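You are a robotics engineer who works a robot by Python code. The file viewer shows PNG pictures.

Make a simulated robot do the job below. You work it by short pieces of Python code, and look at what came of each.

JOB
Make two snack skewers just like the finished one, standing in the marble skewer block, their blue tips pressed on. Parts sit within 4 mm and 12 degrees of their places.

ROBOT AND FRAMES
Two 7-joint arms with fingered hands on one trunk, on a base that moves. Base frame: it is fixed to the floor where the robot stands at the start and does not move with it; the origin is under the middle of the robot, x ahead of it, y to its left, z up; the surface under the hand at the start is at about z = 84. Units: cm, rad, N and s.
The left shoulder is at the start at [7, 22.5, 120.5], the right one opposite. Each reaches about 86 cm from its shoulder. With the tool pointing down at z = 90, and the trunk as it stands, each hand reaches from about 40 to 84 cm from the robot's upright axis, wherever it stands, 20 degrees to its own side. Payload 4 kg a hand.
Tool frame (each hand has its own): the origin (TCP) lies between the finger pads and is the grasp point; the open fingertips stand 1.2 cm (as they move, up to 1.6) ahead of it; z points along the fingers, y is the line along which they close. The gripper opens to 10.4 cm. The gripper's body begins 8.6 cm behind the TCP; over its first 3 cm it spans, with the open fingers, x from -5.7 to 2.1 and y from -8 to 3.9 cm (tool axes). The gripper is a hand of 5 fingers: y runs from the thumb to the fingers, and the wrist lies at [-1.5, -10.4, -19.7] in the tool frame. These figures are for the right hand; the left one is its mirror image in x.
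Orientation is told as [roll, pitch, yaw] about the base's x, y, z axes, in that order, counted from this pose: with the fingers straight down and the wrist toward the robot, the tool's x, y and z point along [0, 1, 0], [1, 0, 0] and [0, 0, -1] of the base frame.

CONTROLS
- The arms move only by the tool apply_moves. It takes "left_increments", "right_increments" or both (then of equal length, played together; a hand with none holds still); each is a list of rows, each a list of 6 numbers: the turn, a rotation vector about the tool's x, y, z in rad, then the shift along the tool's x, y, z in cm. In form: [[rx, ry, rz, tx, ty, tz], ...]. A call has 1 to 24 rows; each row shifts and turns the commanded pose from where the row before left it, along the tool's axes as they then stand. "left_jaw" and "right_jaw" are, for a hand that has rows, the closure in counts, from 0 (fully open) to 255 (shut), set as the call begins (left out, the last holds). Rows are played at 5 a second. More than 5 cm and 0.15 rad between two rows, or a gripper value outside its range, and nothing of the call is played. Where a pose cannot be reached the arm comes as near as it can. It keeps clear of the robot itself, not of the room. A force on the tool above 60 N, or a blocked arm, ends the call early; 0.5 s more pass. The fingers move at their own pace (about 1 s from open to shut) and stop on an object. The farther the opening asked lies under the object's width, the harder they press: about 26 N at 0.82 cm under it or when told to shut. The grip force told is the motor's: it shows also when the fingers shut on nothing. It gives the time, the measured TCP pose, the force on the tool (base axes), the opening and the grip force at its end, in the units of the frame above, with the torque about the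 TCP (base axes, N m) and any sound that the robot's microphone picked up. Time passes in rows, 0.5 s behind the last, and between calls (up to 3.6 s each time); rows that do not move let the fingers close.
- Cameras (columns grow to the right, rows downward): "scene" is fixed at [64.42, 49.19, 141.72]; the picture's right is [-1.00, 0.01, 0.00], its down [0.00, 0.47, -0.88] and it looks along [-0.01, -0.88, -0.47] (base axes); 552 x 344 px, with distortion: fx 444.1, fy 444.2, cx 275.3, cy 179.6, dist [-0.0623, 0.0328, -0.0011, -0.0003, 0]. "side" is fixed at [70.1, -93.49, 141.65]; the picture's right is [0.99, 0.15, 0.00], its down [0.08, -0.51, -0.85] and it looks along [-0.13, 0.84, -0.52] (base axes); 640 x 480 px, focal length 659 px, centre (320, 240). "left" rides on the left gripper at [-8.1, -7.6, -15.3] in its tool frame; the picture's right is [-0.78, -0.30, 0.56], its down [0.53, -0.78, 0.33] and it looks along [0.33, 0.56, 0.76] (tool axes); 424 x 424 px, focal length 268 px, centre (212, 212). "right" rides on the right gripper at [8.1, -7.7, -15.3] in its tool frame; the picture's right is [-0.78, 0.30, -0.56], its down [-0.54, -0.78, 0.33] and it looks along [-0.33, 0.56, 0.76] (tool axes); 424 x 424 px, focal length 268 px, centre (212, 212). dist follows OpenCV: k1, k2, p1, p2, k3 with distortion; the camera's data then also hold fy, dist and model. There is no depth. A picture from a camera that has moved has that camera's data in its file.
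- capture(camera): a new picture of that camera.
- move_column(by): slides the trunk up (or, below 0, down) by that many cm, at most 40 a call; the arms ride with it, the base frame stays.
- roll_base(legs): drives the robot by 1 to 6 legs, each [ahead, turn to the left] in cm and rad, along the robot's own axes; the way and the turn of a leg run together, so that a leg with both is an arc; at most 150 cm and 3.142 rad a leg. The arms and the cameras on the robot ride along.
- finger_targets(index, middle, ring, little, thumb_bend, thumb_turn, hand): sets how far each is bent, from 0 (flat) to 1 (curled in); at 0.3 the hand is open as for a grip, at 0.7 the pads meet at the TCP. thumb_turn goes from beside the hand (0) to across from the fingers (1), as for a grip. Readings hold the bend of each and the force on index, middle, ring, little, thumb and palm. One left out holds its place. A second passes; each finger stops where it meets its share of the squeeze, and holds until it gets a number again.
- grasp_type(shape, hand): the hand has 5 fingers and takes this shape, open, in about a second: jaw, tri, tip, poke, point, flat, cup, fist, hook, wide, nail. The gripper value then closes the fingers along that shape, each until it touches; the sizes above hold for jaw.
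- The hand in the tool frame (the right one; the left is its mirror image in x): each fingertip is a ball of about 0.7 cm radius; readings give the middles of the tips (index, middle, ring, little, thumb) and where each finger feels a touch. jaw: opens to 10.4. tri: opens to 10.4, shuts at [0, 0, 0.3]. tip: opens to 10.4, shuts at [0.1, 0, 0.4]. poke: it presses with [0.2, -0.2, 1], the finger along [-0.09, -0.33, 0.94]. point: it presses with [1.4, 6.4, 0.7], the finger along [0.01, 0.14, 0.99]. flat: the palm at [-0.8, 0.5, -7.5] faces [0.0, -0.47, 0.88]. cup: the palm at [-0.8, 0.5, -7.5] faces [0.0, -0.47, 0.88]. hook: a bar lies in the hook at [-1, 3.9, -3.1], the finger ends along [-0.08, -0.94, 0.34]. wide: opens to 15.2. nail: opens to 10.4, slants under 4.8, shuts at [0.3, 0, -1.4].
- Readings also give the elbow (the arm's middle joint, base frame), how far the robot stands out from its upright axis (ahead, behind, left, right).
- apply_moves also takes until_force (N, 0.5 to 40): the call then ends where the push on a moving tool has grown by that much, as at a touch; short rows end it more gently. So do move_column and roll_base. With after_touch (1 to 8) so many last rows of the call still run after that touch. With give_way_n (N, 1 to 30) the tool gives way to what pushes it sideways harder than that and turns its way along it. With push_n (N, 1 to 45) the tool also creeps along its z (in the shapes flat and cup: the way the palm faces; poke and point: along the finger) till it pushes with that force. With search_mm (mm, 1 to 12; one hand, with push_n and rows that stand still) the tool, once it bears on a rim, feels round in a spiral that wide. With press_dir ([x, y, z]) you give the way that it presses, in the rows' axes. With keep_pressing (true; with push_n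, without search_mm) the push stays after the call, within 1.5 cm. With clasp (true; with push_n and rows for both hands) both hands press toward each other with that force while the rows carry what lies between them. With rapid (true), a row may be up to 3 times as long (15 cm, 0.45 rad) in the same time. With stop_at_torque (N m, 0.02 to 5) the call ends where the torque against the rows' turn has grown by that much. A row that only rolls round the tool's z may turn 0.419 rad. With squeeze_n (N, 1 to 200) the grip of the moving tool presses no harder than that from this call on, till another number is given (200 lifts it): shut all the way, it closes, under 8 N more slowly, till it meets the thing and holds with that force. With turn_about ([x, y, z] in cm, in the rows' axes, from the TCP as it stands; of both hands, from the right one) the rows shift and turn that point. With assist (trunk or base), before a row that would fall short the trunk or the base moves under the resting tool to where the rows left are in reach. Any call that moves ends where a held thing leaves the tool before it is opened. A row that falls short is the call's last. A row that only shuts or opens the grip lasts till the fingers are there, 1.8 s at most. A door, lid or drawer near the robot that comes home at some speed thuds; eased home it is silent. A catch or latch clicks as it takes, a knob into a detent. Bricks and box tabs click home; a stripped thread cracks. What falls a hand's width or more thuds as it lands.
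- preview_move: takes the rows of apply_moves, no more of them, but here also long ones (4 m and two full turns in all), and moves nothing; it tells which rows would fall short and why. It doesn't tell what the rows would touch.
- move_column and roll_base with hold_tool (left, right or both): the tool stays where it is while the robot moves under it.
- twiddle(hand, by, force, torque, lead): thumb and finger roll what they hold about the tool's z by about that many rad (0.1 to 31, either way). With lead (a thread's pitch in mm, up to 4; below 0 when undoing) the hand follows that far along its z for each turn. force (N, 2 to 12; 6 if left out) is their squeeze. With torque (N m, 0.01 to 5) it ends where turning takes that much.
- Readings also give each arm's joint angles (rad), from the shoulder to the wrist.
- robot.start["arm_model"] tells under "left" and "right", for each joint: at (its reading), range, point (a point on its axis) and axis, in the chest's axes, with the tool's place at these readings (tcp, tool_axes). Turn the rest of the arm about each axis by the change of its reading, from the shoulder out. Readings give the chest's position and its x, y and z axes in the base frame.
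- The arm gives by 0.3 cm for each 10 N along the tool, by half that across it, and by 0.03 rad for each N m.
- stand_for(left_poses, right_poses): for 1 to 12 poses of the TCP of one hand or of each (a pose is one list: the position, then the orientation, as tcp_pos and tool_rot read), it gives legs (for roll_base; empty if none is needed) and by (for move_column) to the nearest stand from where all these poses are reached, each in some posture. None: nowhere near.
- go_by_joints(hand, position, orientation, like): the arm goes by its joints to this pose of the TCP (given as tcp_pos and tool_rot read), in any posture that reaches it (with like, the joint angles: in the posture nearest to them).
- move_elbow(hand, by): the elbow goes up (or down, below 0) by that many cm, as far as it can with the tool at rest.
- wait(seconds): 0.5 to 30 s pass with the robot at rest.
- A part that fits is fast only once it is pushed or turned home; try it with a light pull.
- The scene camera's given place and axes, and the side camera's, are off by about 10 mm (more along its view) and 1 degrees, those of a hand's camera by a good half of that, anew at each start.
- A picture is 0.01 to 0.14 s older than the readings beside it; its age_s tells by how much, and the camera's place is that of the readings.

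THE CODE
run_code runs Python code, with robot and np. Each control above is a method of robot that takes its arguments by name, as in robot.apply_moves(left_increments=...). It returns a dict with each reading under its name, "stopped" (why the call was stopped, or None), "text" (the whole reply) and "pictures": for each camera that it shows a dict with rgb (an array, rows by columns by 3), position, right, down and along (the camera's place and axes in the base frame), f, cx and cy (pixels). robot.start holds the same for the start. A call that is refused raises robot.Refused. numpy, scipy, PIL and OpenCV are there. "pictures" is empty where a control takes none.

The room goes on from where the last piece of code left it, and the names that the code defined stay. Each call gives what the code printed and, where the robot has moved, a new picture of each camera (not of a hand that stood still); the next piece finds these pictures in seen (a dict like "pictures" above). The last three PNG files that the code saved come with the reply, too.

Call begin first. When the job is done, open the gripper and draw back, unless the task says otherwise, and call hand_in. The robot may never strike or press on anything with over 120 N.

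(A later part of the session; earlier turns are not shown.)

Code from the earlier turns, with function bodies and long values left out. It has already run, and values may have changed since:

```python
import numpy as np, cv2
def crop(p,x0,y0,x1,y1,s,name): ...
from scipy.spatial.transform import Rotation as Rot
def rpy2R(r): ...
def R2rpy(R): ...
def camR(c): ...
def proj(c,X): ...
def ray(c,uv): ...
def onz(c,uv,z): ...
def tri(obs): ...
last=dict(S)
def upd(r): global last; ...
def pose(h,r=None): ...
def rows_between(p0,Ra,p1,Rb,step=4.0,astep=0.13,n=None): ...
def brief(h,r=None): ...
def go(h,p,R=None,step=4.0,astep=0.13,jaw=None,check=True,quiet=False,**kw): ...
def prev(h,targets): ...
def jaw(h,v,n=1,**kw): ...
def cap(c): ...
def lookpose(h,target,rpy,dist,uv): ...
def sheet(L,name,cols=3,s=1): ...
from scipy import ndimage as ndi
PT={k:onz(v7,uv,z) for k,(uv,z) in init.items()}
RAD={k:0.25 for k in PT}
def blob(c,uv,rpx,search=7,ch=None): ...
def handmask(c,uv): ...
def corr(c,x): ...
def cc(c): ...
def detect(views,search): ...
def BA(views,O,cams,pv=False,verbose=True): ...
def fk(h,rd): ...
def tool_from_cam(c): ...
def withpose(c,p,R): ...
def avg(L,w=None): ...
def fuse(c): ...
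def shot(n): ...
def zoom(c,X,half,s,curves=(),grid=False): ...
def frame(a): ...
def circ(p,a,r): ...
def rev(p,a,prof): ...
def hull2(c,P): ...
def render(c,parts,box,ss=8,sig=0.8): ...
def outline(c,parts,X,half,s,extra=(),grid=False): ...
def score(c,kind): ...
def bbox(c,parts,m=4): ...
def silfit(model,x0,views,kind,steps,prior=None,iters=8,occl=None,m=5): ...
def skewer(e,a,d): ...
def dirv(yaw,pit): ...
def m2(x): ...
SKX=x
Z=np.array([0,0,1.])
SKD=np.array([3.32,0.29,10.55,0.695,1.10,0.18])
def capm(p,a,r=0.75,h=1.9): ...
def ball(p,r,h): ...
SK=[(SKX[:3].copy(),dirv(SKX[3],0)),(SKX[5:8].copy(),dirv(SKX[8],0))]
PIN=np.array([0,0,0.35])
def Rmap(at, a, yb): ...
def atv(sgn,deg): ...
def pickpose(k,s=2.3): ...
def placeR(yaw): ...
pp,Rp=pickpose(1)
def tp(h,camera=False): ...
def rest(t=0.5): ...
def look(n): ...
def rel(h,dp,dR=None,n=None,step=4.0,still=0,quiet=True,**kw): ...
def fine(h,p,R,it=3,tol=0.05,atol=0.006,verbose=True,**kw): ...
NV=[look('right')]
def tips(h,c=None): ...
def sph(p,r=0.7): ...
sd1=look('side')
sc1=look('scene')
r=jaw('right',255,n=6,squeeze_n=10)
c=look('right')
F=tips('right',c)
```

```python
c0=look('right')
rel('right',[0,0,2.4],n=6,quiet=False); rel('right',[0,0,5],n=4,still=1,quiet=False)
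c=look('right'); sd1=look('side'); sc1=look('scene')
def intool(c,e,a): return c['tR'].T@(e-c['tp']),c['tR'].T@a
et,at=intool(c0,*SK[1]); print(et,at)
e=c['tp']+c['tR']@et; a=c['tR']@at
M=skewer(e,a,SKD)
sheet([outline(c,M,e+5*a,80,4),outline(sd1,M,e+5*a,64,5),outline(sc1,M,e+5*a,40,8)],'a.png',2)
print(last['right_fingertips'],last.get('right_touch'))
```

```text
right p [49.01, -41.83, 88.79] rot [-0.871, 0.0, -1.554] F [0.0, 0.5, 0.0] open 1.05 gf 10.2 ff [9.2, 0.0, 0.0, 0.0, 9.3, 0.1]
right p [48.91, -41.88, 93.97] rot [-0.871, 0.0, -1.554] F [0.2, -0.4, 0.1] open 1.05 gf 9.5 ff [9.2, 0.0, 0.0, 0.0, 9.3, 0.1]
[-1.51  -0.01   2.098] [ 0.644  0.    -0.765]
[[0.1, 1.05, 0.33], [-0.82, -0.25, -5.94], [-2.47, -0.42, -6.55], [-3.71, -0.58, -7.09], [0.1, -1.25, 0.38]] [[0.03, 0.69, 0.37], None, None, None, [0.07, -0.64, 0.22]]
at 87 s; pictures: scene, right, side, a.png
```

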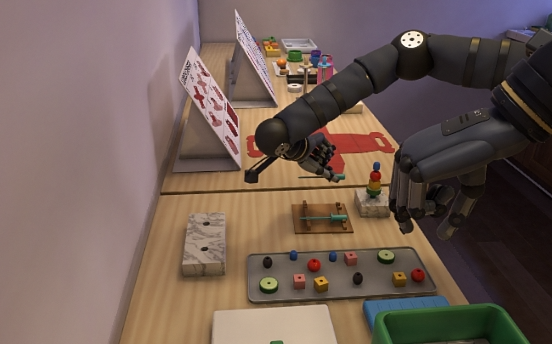

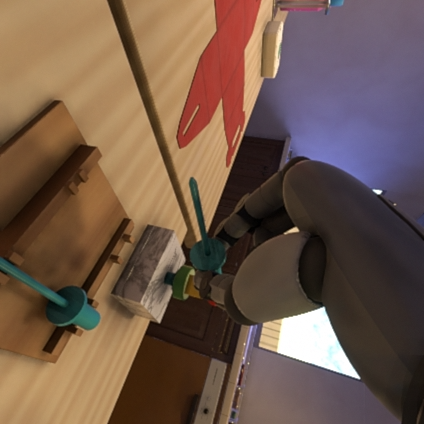

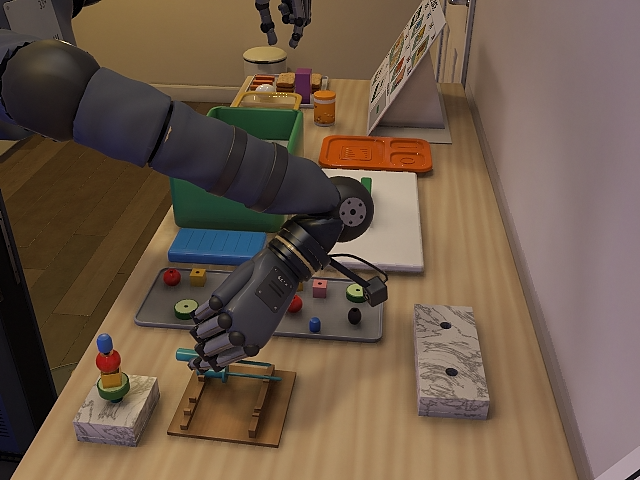

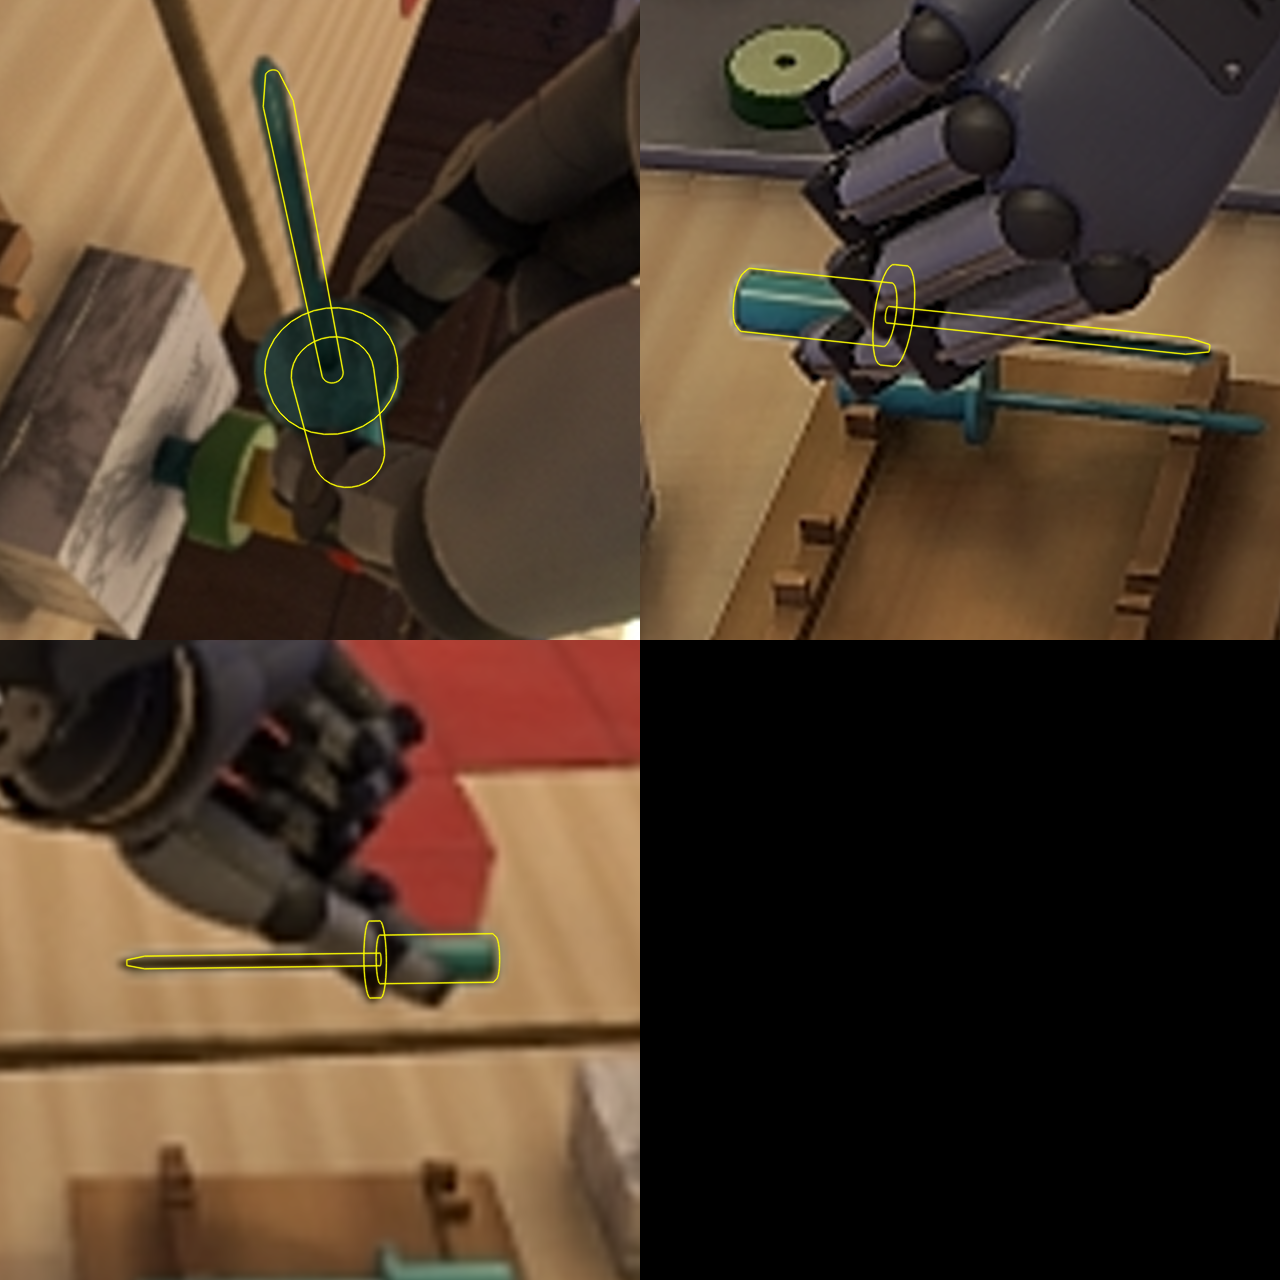

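```python
Rq=placeR(0.2); pq=PT['h2']+[0,0,2.3]-Rq@PIN
go('right',tp('right')[0]+[3,0,6],step=2,astep=0.1)
go('right',pq+[0,0,10],Rq,step=2,astep=0.08)
go('right',pq+[0,0,3],Rq,step=1.5); rest()
c=look('right'); sd1=look('side'); sc1=look('scene')
e=c['tp']+c['tR']@et; a=c['tR']@at
M=skewer(e,a,SKD); print(e,a,last['right_joint angles'])
sheet([outline(c,M,e+5*a,80,4),outline(sd1,M,e+3*a,64,5),outline(sc1,M,e+3*a,40,8)],'a.png',2)
```

```text
right p [51.99, -41.83, 99.88] rot [-0.871, 0.0, -1.554] F [-0.5, -0.2, 0.2] open 1.05 gf 10.1 ff [9.1, 0.1, 0.1, 0.0, 9.3, 0.1]
right p [77.23, -32.66, 99.72] rot [0.694, 0.0, -1.373] F [0.1, 0.1, -0.1] open 1.18 gf 9.9 ff [8.9, 0.0, 0.1, 0.1, 9.0, 0.0]
right p [77.02, -32.51, 92.84] rot [0.701, -0.002, -1.373] F [0.1, -0.3, 0.2] open 1.18 gf 10.0 ff [8.7, 0.0, 0.0, 0.0, 8.9, 0.1]
[ 77.197 -32.439  90.211] [-0.001  0.002  1.   ] [1.578, 0.552, -2.044, 1.152, 0.747, -1.049, 2.677]
at 95 s; pictures: scene, right, side, a.png
```

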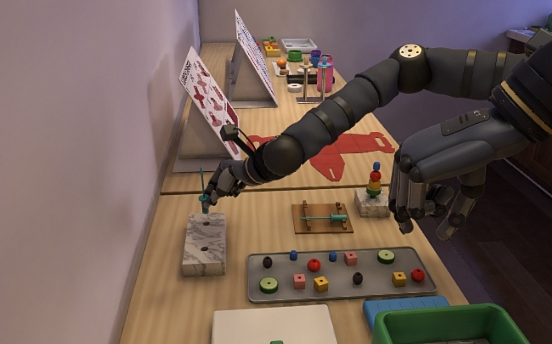

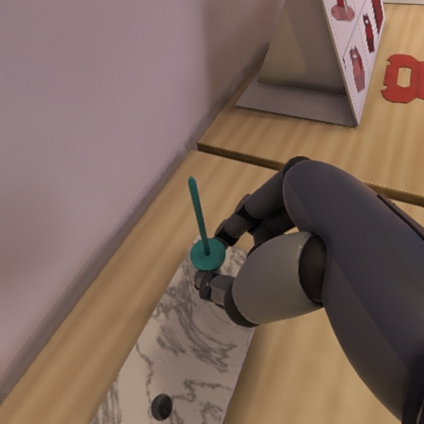

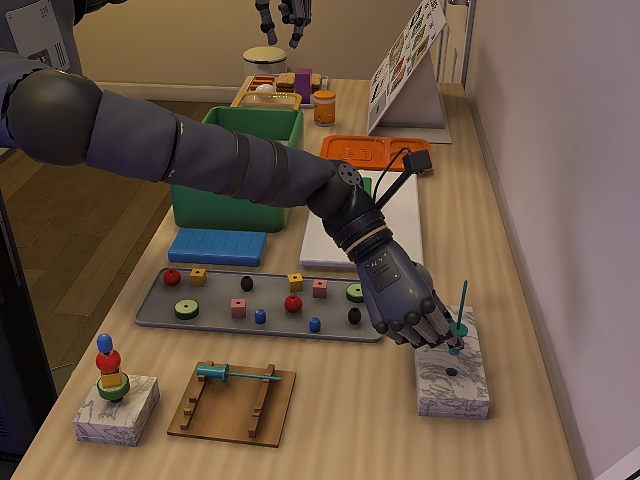

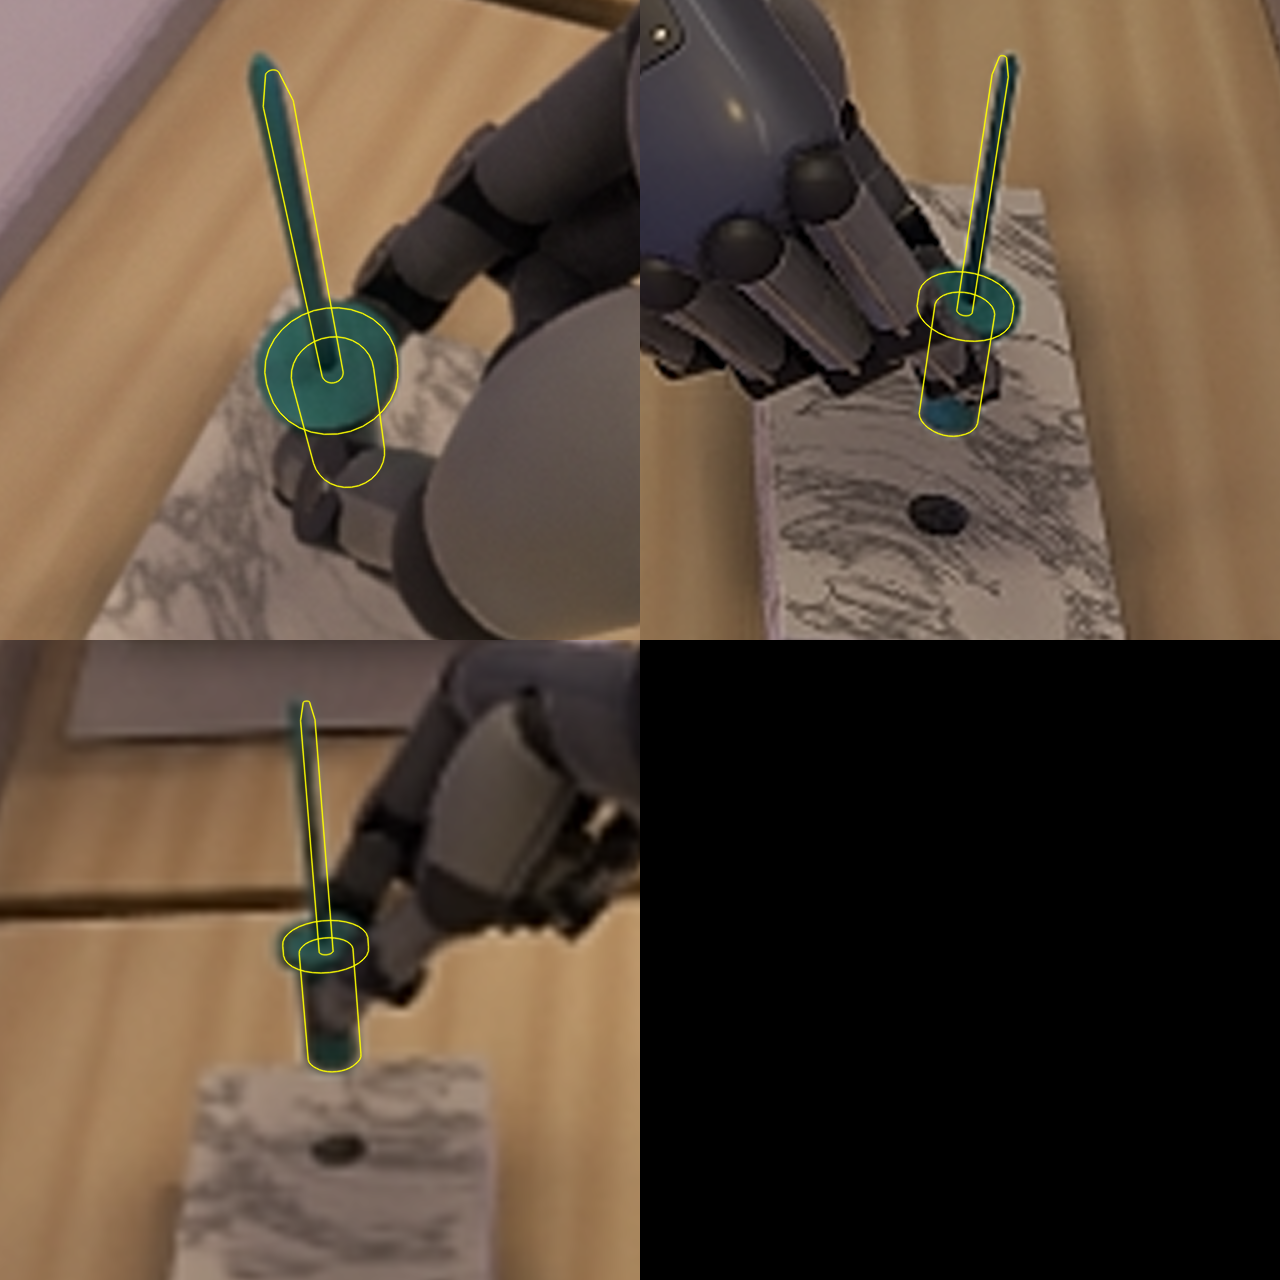

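```python
def samp(im,q): return np.stack([ndi.map_coordinates(im[...,k].astype(float),[q[...,1],q[...,0]],order=1,mode='nearest') for k in range(3)],-1)
def tealness(col): return ((col[...,1]-col[...,0])/(col.sum(-1)+20))
def sil_points(c,parts,sp=1.5):
    hs=[hull2(c,P) for P in parts]; out=[]
    for i,(P,h) in enumerate(zip(parts,hs)):
        q=proj(c,P); idx=cv2.convexHull(q.astype(np.float32),returnPoints=False)[:,0]; cen=q[idx].mean(0); acc=0
        for a,b in zip(idx,np.roll(idx,-1)):
            d=q[b]-q[a]; L=np.linalg.norm(d)
            if L<1e-6: continue
            n=np.array([d[1],-d[0]])/L
            if n@(q[a]-cen)<0: n=-n
            t=acc
            while t<L:
                u=q[a]+d*t/L
                if all(cv2.pointPolygonTest(h2,(float(u[0]+n[0]*1.5),float(u[1]+n[1]*1.5)),True)<-1.0 for j,h2 in enumerate(hs) if j!=i): out.append((i,a,b,t/L,n))
                t+=sp
            acc=t-L
    return out
def edgefit(model,x0,views,isobj,steps,prior,iters=5,rng=(5,3.5,2.5,2.5,2.5),valid=None,verbose=False,minc=22):
    x=np.array(x0,float); xs=x.copy(); steps=np.array(steps,float)
    for it in range(iters):
        Rg=rng[min(it,len(rng)-1)]; parts=model(x); E=[]
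        for vi,c in enumerate(views):
            Q=[proj(c,P) for P in parts]; H,W=c['rgb'].shape[:2]
            for (i,a,b,t,n) in sil_points(c,parts):
                u=Q[i][a]*(1-t)+Q[i][b]*t
                if not(4<u[0]<W-5 and 4<u[1]<H-5): continue
                ts=np.arange(-Rg-1.5,Rg+1.51,0.25); col=samp(c['rgb'],u+ts[:,None]*n)
                lin=(col/255)**2.2*255 if False else col
                ob=isobj(col)
                g=np.linalg.norm(lin[6:]-lin[:-6],axis=1); tm=ts[3:-3]
                okk=np.zeros(len(g),bool); okk[2:-3]=(ob[:-11]>0)&(ob[11:]<ob[:-11]-0.03)
                gg=g*okk*(np.abs(tm)<=Rg)
                j=np.argmax(gg)
                if gg[j]<minc or j<1 or j>len(g)-2 or g[j]<g[j-1] or g[j]<g[j+1]: continue
                den=g[j-1]-2*g[j]+g[j+1]; off=tm[j]+(0.125*(g[j-1]-g[j+1])/den if den<0 else 0)
                if valid is not None and not valid(c,u+off*n,n,col[min(j+9,len(col)-1)]): continue
                E.append((vi,i,a,b,t,n,u+off*n))
        def f(x):
            parts=model(x); Q=[[proj(c,P) for P in parts] for c in views]
            return np.array([((Q[vi][i][a]*(1-t)+Q[vi][i][b]*t)-m)@n for vi,i,a,b,t,n,m in E])
        for k in range(3):
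            r=f(x); J=np.array([(f(x+e)-r) for e in np.diag(steps*0.1)]).T/(steps*0.1)
            sc0=[2,1,0.6,0.5,0.5][min(it,4)]; w=1/(1+(r/sc0)**2)/0.6**2
            A=(J*w[:,None]).T@J+np.diag(1/np.array(prior)**2); x=x-np.linalg.solve(A,(J*w[:,None]).T@r+(x-xs)/np.array(prior)**2)
    r=f(x); sdv=np.sqrt(np.diag(np.linalg.inv(A)))
    if verbose: print('edges',[sum(e[0]==v for e in E) for v in range(len(views))],'med',[round(float(np.median(np.abs([rr for rr,e in zip(r,E) if e[0]==v] or [0]))),2) for v in range(len(views))],'sd',sdv)
    return x,E
def showfit(views,parts,E,X,halves,size=600):
    L=[]
    for vi,(c,hf) in enumerate(zip(views,halves)):
        s=size/(2*hf); im=outline(c,parts,X,hf,s); uv=proj(c,X)[0]; o=np.round(uv)-hf
        for e in E:
            if e[0]==vi: q=(e[6]-o)*s+(s-1)/2; cv2.circle(im,(int(round(q[0])),int(round(q[1]))),1,(255,0,255),-1)
        L.append(cv2.resize(im,(size,size)))
    return L
def skm(x): return skewer(x[:3],np.array([x[3],x[4],1.]),SKD)
warm=lambda c,u,n,col: (col[0]-col[2])/(col.sum()+20)>0.0 and col.sum()>170
vs=[c,sd1,sc1]
x,E=edgefit(skm,list(e)+[a[0],a[1]],vs,lambda col:tealness(col)-0.02,[.03]*3+[.005]*2,[.3,.3,.15,.1,.1],valid=warm,verbose=True)
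print(x,PT['h2']); sheet(showfit(vs,skm(x),E,x[:3]+5*Z,[70,45,30]),'a.png',2)
```

```text
edges [125, 87, 23] med [0.14, 0.16, 0.31] sd [0.015 0.021 0.017 0.002 0.003]
[ 77.248 -32.439  90.357   0.01   -0.002] [ 77.276 -32.585  87.255]
at 95 s; pictures: a.png
```

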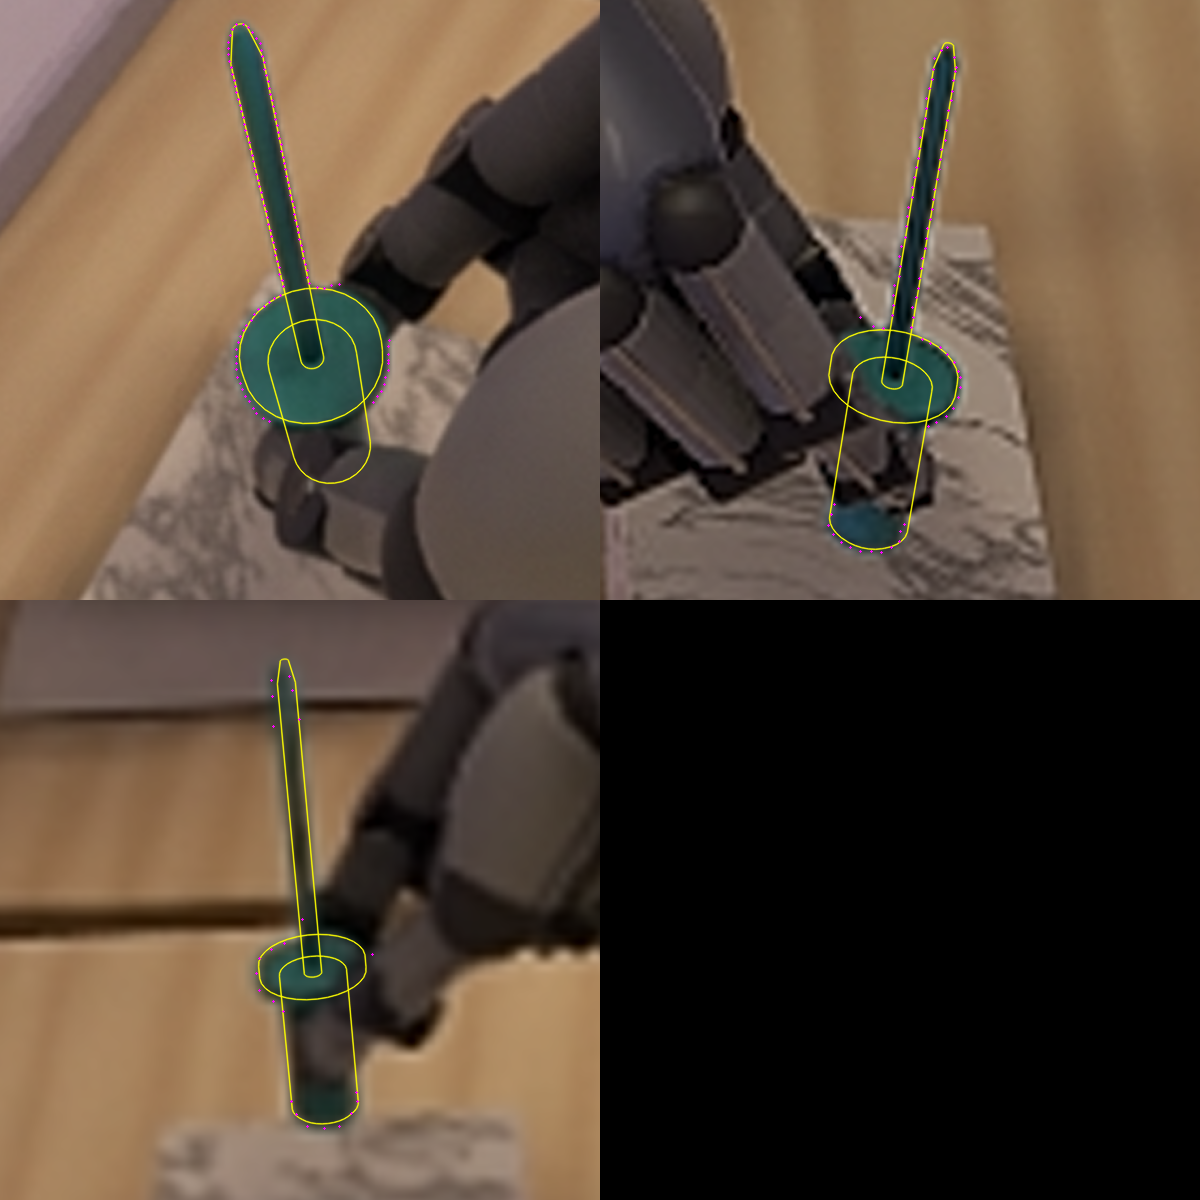

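```python
SKD=np.array([3.28,0.33,10.55,0.70,1.11,0.19])
def fitsk(x0,show=True,prior=(.3,.3,.15,.1,.1),cams=('right','side','scene')):
    vs=[look(n) for n in cams]
    x,E=edgefit(skm,x0,vs,lambda col:tealness(col)-0.02,[.03]*3+[.005]*2,prior,valid=warm,verbose=True)
    if show: sheet(showfit(vs,skm(x),E,x[:3]+4*Z,[{'right':80,'side':48,'scene':32,'left':45}[n] for n in cams]),'a.png',2)
    return x,vs
tgt=PT['h2']+[0,0,0.4]
rel('right',tgt-x[:3],n=5,still=2,quiet=False)
x,vs=fitsk(list(tgt)+[x[3],x[4]]); print(x,x[:3]-PT['h2'])
```

```text
right p [76.95, -32.58, 89.96] rot [0.702, 0.0, -1.374] F [0.3, 0.3, 0.4] open 1.18 gf 9.9 ff [8.7, 0.0, 0.1, 0.0, 8.9, 0.1]
edges [127, 75, 18] med [0.2, 0.12, 0.31] sd [0.016 0.023 0.019 0.002 0.003]
[ 77.257 -32.51   87.554   0.013  -0.014] [-0.019  0.076  0.299]
at 96 s; pictures: scene, right, side, a.png
```

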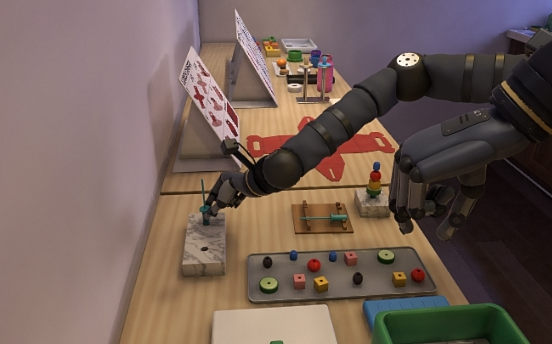

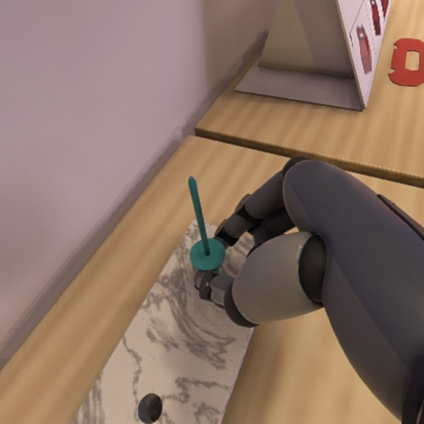

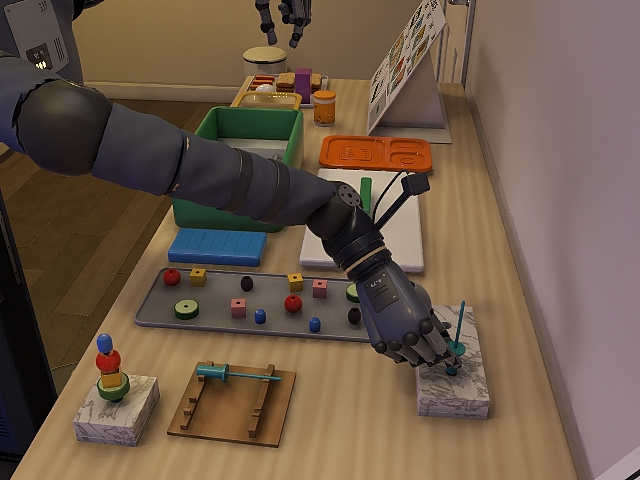

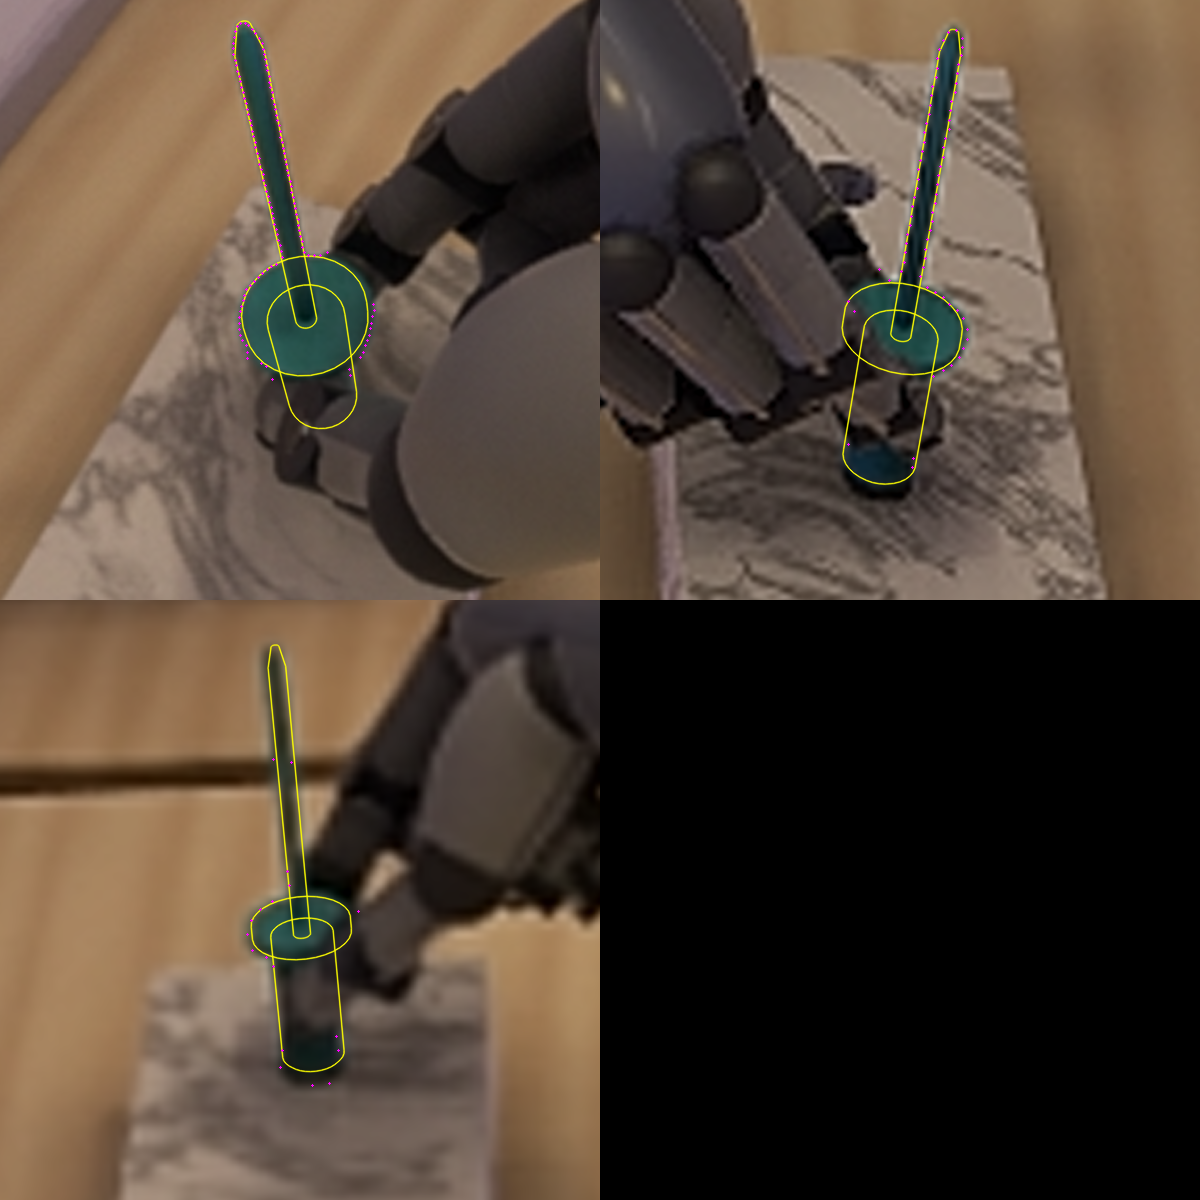

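```python
rel('right',[0.02,-0.06,0],still=1)
p_before=tp('right')[0]
r=rel('right',[0,0,-1.4],n=14,until_force=3,quiet=False)
rest(); print(tp('right')[0]-p_before,last['right_mean force'],last['right_touch'])
x,vs=fitsk(list(x[:3]+tp('right')[0]-p_before)+[x[3],x[4]]); print(x,x[:3]-PT['h2'])
```

```text
right p [77.14, -32.68, 88.61] rot [0.7, 0.0, -1.376] F [-1.2, 0.3, -0.4] open 1.19 gf 9.9 ff [8.4, 0.0, 0.0, 0.0, 9.1, 0.0]
[ 0.152 -0.028 -1.436] [-0.2, -0.03, 0.25] [[0.09, 0.67, 0.35], None, None, None, [0.06, -0.74, 0.33]]
edges [111, 71, 9] med [0.16, 0.12, 0.18] sd [0.017 0.024 0.019 0.002 0.003]
[ 77.377 -32.615  86.243   0.024  -0.01 ] [ 0.101 -0.03  -1.012]
at 100 s; pictures: scene, right, side, a.png
```

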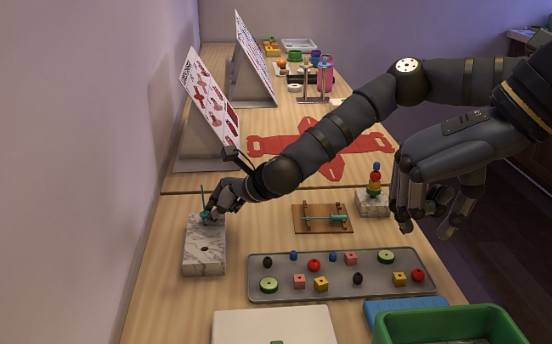

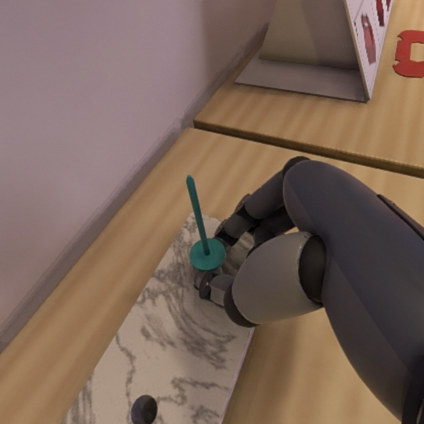

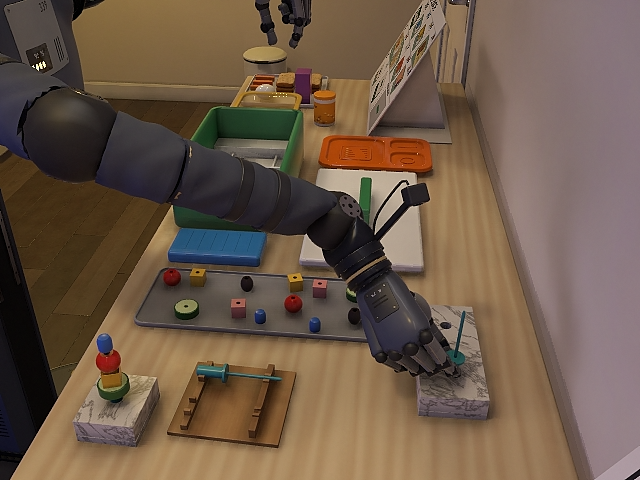

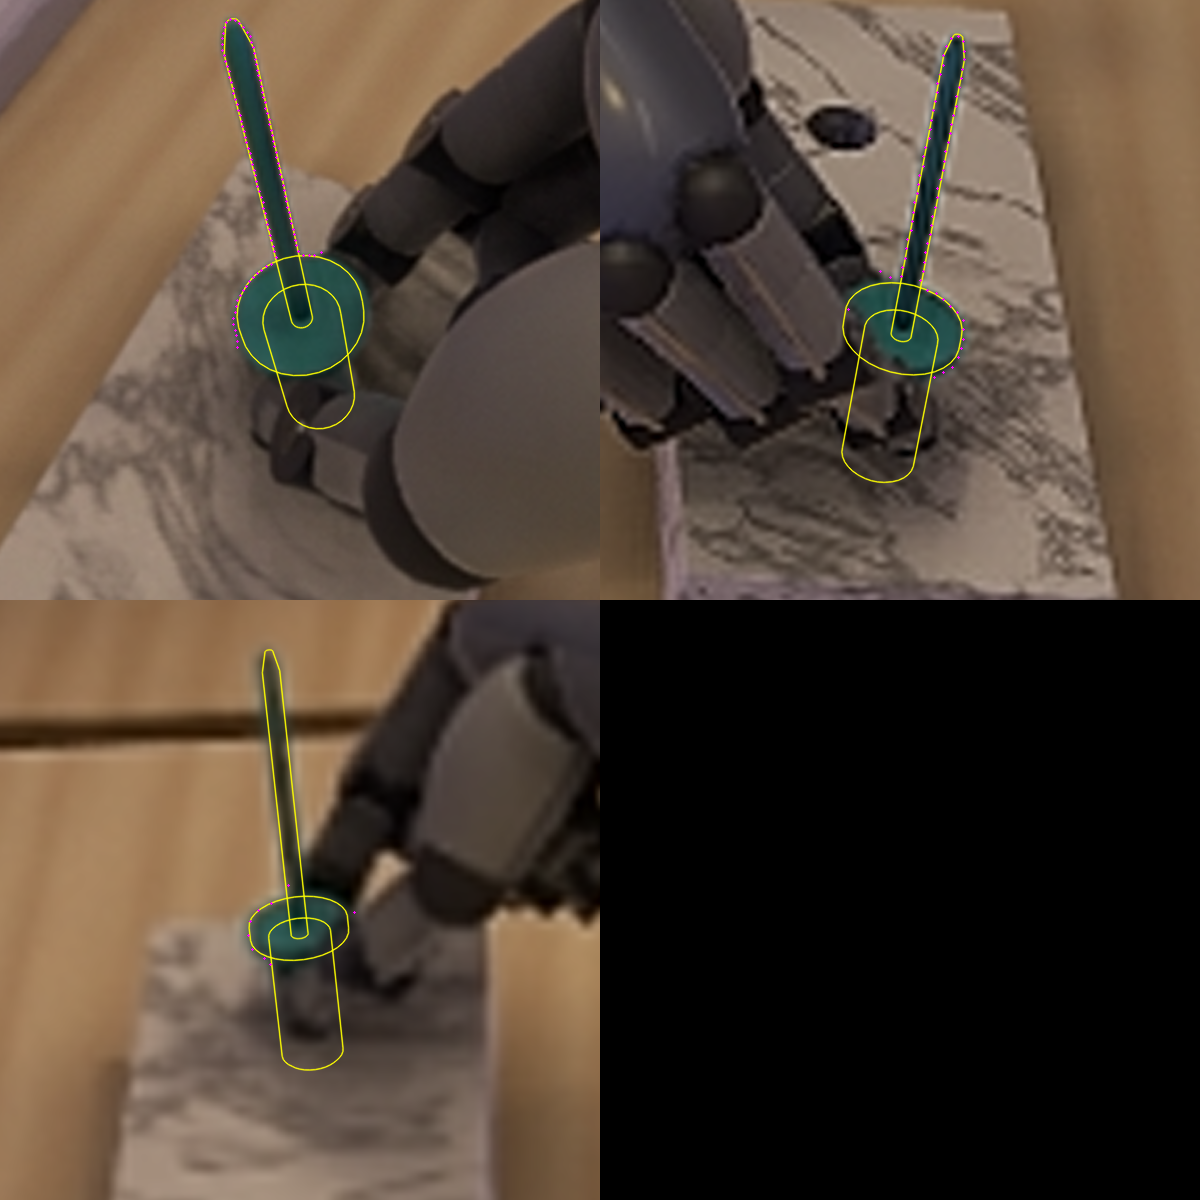

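```python
def chkhole(c,k):
    uv=proj(c,PT[k])[0]; dep=(PT[k]-c['position'])@c['along']; b=blob(c,uv,RAD[k]*c['f']/dep,4)
    return None if b is None else onz(c,b[0],PT[k][2])-PT[k]
print('h1 shift',[chkhole(c,'h1') for c in vs])
p_before=tp('right')[0]
r=rel('right',[-0.1,0,-0.5],n=6,until_force=2.5,quiet=False)
rest(); print(tp('right')[0]-p_before,last['right_mean force'],last['right_touch'])
x,vs=fitsk(list(x[:3]+tp('right')[0]-p_before)+[x[3],x[4]]); print(x,x[:3]-PT['h2'])
print('h1 shift',[chkhole(c,'h1') for c in vs])
```

```text
h1 shift [array([-0.3  , -0.045,  0.   ]), array([-0.008,  0.01 ,  0.   ]), array([0.015, 0.007, 0.   ])]
STOPPED: stopped in row 6 (right hand): the force on the tool changed by as much as was asked; the commanded pose now lies on the row's line, as far along as the tool got
right p [76.99, -32.72, 88.34] rot [0.702, -0.002, -1.374] F [0.7, 0.3, 1.0] open 1.19 gf 10.4 ff [8.9, 0.1, 0.1, 0.1, 10.5, 0.0]
[-0.164 -0.018 -0.324] [0.33, 0.17, 1.57] [[0.05, 0.69, 0.44], None, None, None, [0.07, -0.81, 0.36]]
edges [113, 70, 10] med [0.16, 0.13, 0.28] sd [0.018 0.026 0.021 0.002 0.003]
[ 77.306 -32.57   85.911   0.01   -0.037] [ 0.03   0.016 -1.344]
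h1 shift [array([-0.372, -0.068,  0.   ]), array([-0.008,  0.01 ,  0.   ]), array([0.014, 0.007, 0.   ])]
at 103 s; pictures: scene, side, a.png
```

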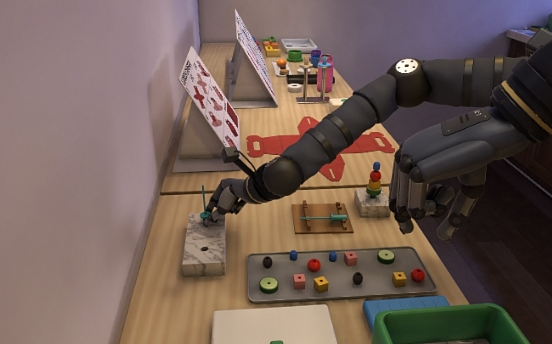

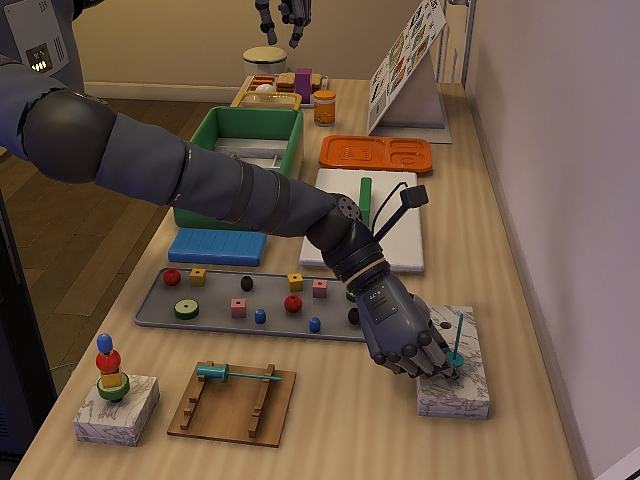

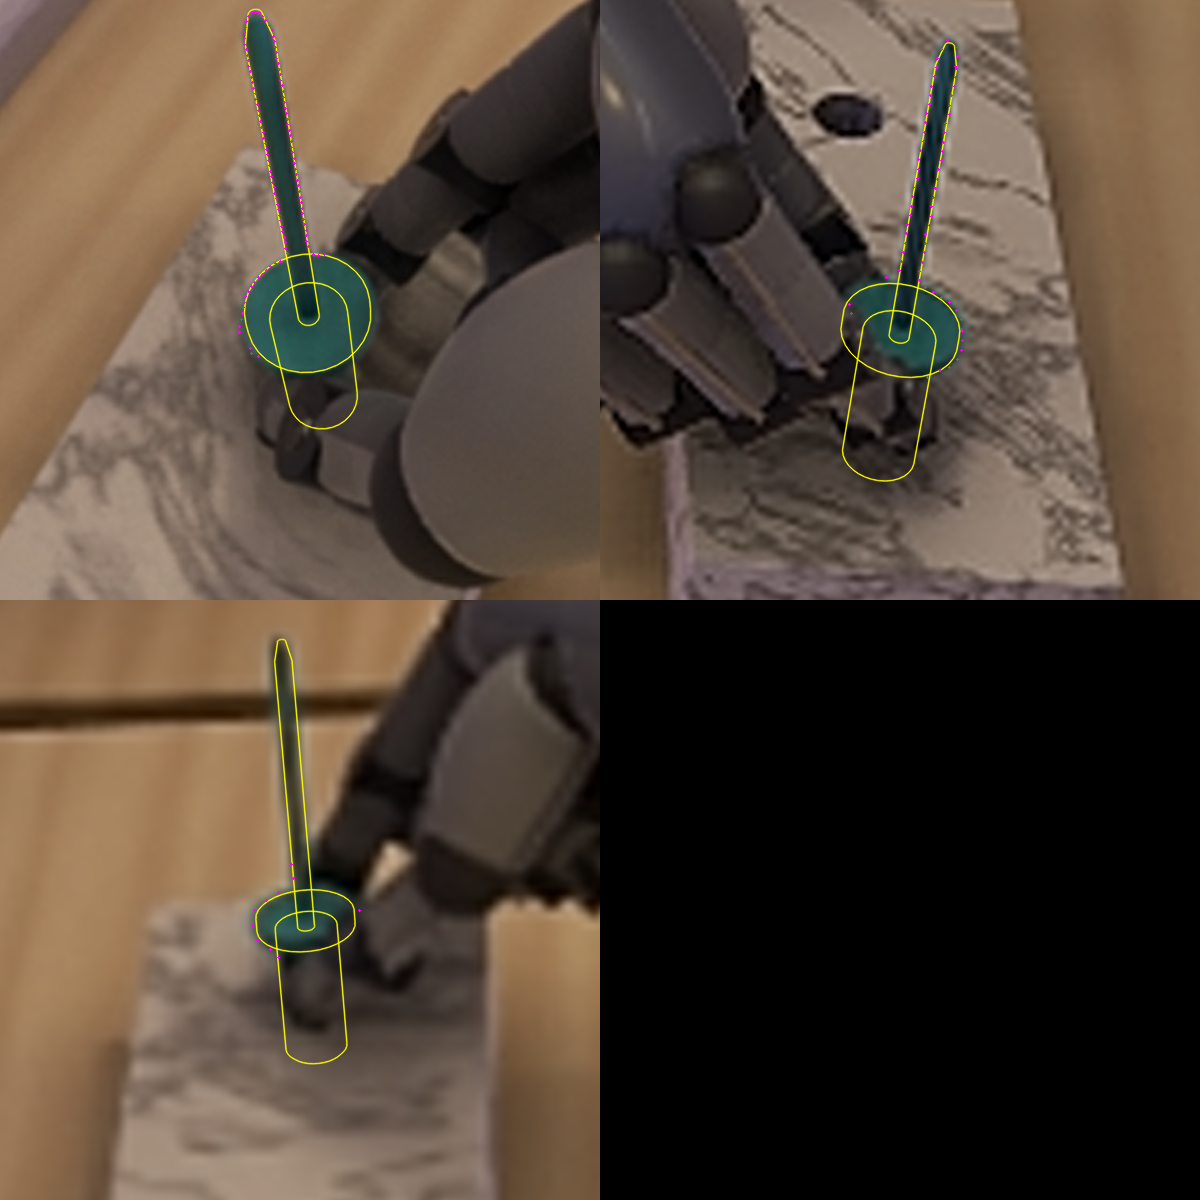

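```python
rel('right',[0,0,0.15],still=1)
r=jaw('right',170,n=4); brief('right'); print([l for l in r['text'].split('\n') if 'sound' in l or 'heard' in l])
back=-np.array([np.cos(0.2),np.sin(0.2),0])
rel('right',back*3+[0,0,1.0],n=5,until_force=3,quiet=False)
x,vs=fitsk(list(PT['h2']-[0,0,2.1])+[0,0],prior=(.2,.2,.4,.05,.05)); print(x,x[:3]-PT['h2'])
```

```text
right p [77.01, -32.68, 88.4] rot [0.698, -0.001, -1.374] F [0.0, 0.3, 0.8] open 3.57 gf 0.1 ff [0.0, 0.1, 0.1, 0.0, 0.2, 0.1]
[]
right p [74.04, -33.37, 89.46] rot [0.701, -0.002, -1.374] F [-0.1, -0.2, -0.2] open 3.57 gf 0.1 ff [0.1, 0.1, 0.0, 0.0, 0.1, 0.1]
edges [117, 79, 13] med [0.2, 0.13, 0.2] sd [0.019 0.019 0.019 0.003 0.002]
[ 77.223 -32.547  85.113  -0.001   0.   ] [-0.052  0.039 -2.142]
at 107 s; pictures: scene, right, side, a.png
```

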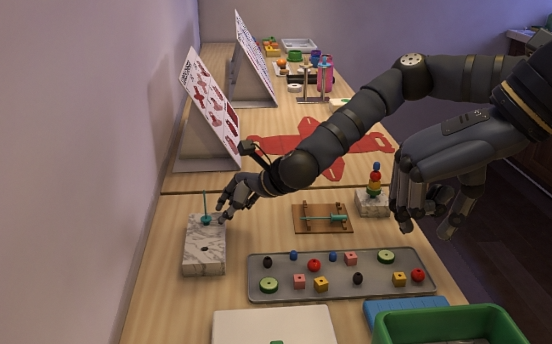

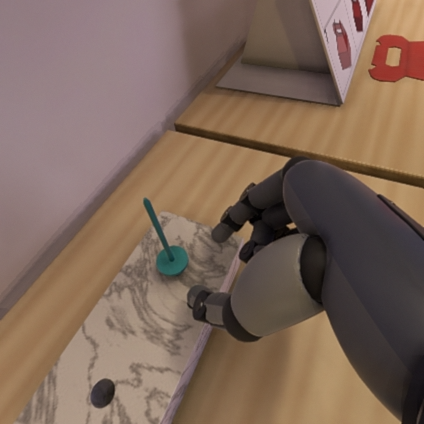

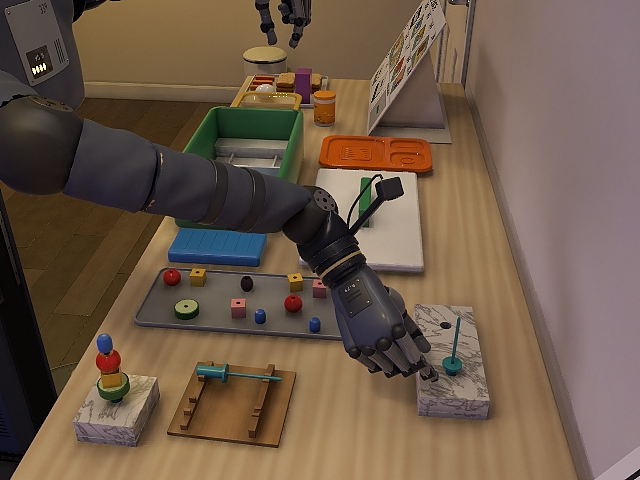

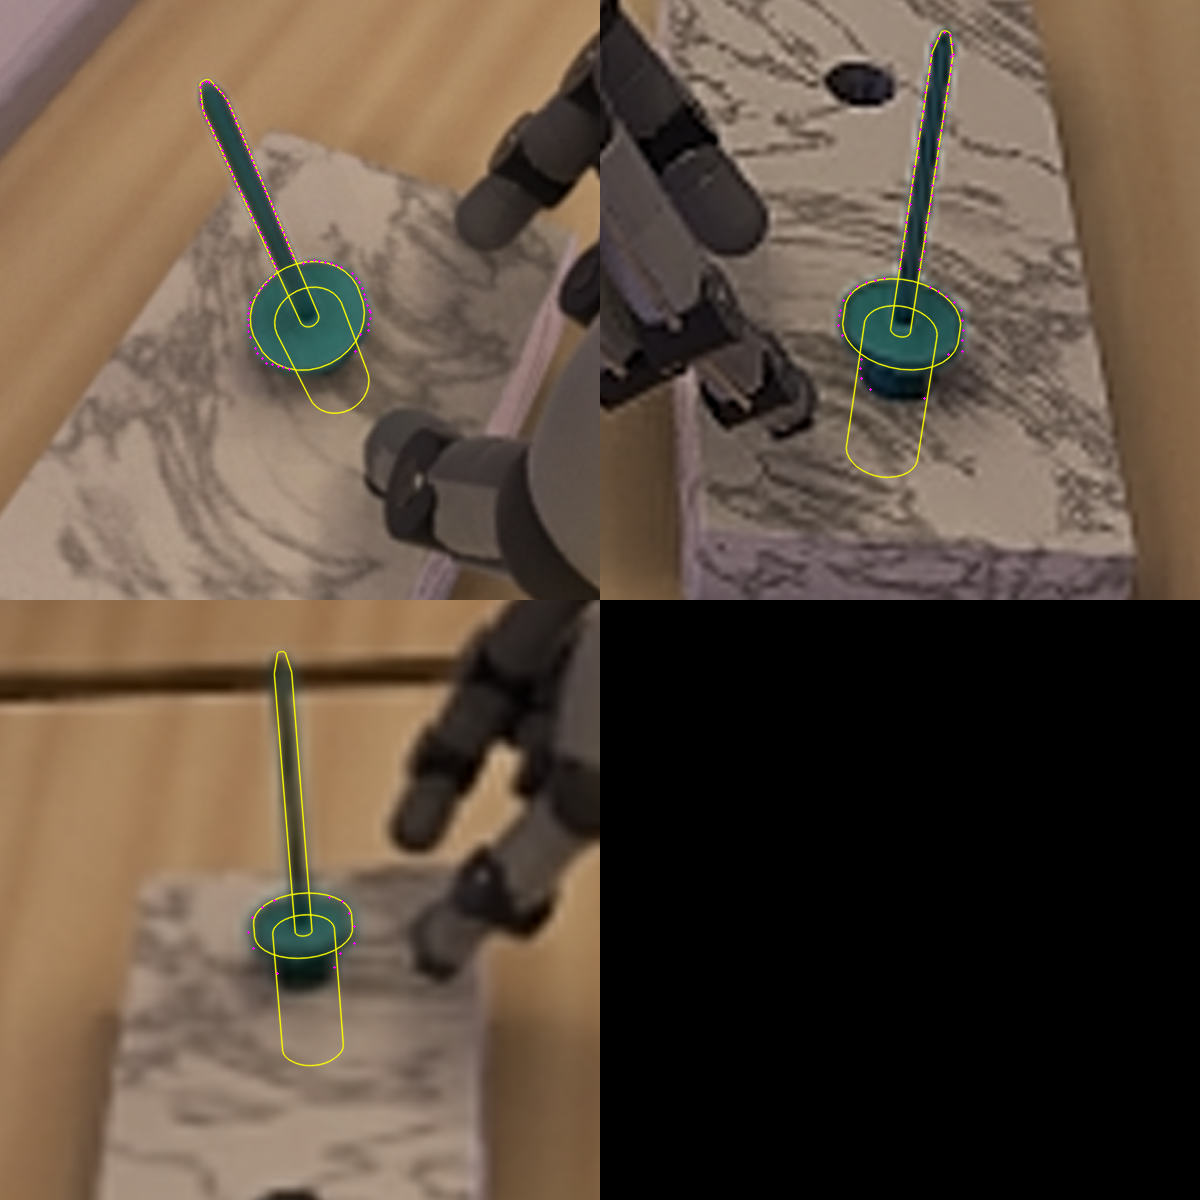

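```python
ST={'h2':x.copy()}
rel('right',back*3+[0,0,11],step=3,quiet=False)
jaw('right',180)
pp,Rp=pickpose(0)
print(prev('right',[(pp+[2,0,13],Rp),(pp+[0,0,4],Rp),(pp,Rp)])[:300])
go('right',pp+[2,0,13],Rp,step=3,astep=0.1)
go('right',pp+[0,0,4],Rp,step=3); fine('right',pp+[0,0,4],Rp)
c=look('right'); sd1=look('side')
x0,E=edgefit(lambda x:skewer(x[:3],dirv(*x[3:5]),SKD),list(SK[0][0])+[SKX[3],0],[c,look('scene')],lambda col:tealness(col)-0.02,[.03]*3+[.005]*2,[.05]*3+[.01]*2,verbose=True); print(x0,SK[0])
r=rel('right',[0,0,-3.9],n=8,until_force=3,quiet=False)
if not r['stopped']: fine('right',pp-[0,0,0.03],Rp,until_force=3,tol=0.07)
c=look('right'); F=tips('right',c); print(F[[0,4]],SK[0][0]+2.3*SK[0][1])
sheet([outline(c,skewer(*SK[0],SKD)+[sph(F[0]),sph(F[4])],[50,-36,86.5],80,4),zoom(look('side'),[52,-36,88],64,5)],'a.png',2)
```

```text
right p [71.09, -34.02, 100.44] rot [0.699, -0.002, -1.374] F [-0.1, 0.4, 0.1] open 3.57 gf 0.0 ff [0.0, 0.0, 0.0, 0.1, 0.0, 0.0]
every row is in reach
right fingertips at the last pose, as now bent (base frame): [[48.7, -38.6, 86.0], [51.9, -35.9, 90.1], [51.5, -35.6, 91.8], [51.3, -35.5, 93.1], [48.7, -34.2, 86.2]]
right p [50.91, -36.36, 99.48] rot [-0.872, 0.0, -1.55] F [0.2, -0.3, 0.2] open 2.85 gf 0.1 ff [0.0, 0.1, 0.0, 0.1, 0.1, 0.0]
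right p [48.85, -36.36, 90.31] rot [-0.872, 0.0, -1.55] F [-0.4, 0.4, 0.2] open 2.85 gf 0.1 ff [0.1, 0.0, 0.1, 0.1, 0.0, 0.0]
fine err [0.096 0.004 0.044] 0.005 it 3
edges [148, 14] med [0.45, 0.32] sd [0.037 0.02  0.019 0.004 0.004]
[ 46.321 -36.299  86.261   0.011  -0.007] (array([ 46.304, -36.283,  86.18 ]), array([1.   , 0.017, 0.   ]))
right p [48.85, -36.16, 86.41] rot [-0.873, 0.0, -1.549] F [-0.6, 0.4, -0.2] open 2.85 gf 0.1 ff [0.0, 0.0, 0.0, 0.1, 0.0, 0.0]
fine err [ 0.019 -0.007 -0.061] 0.0049 it 2
[[ 48.559 -38.466  86.009]
 [ 48.648 -33.875  86.227]] [ 48.604 -36.244  86.18 ]
at 120 s; pictures: scene, right, side, a.png
```

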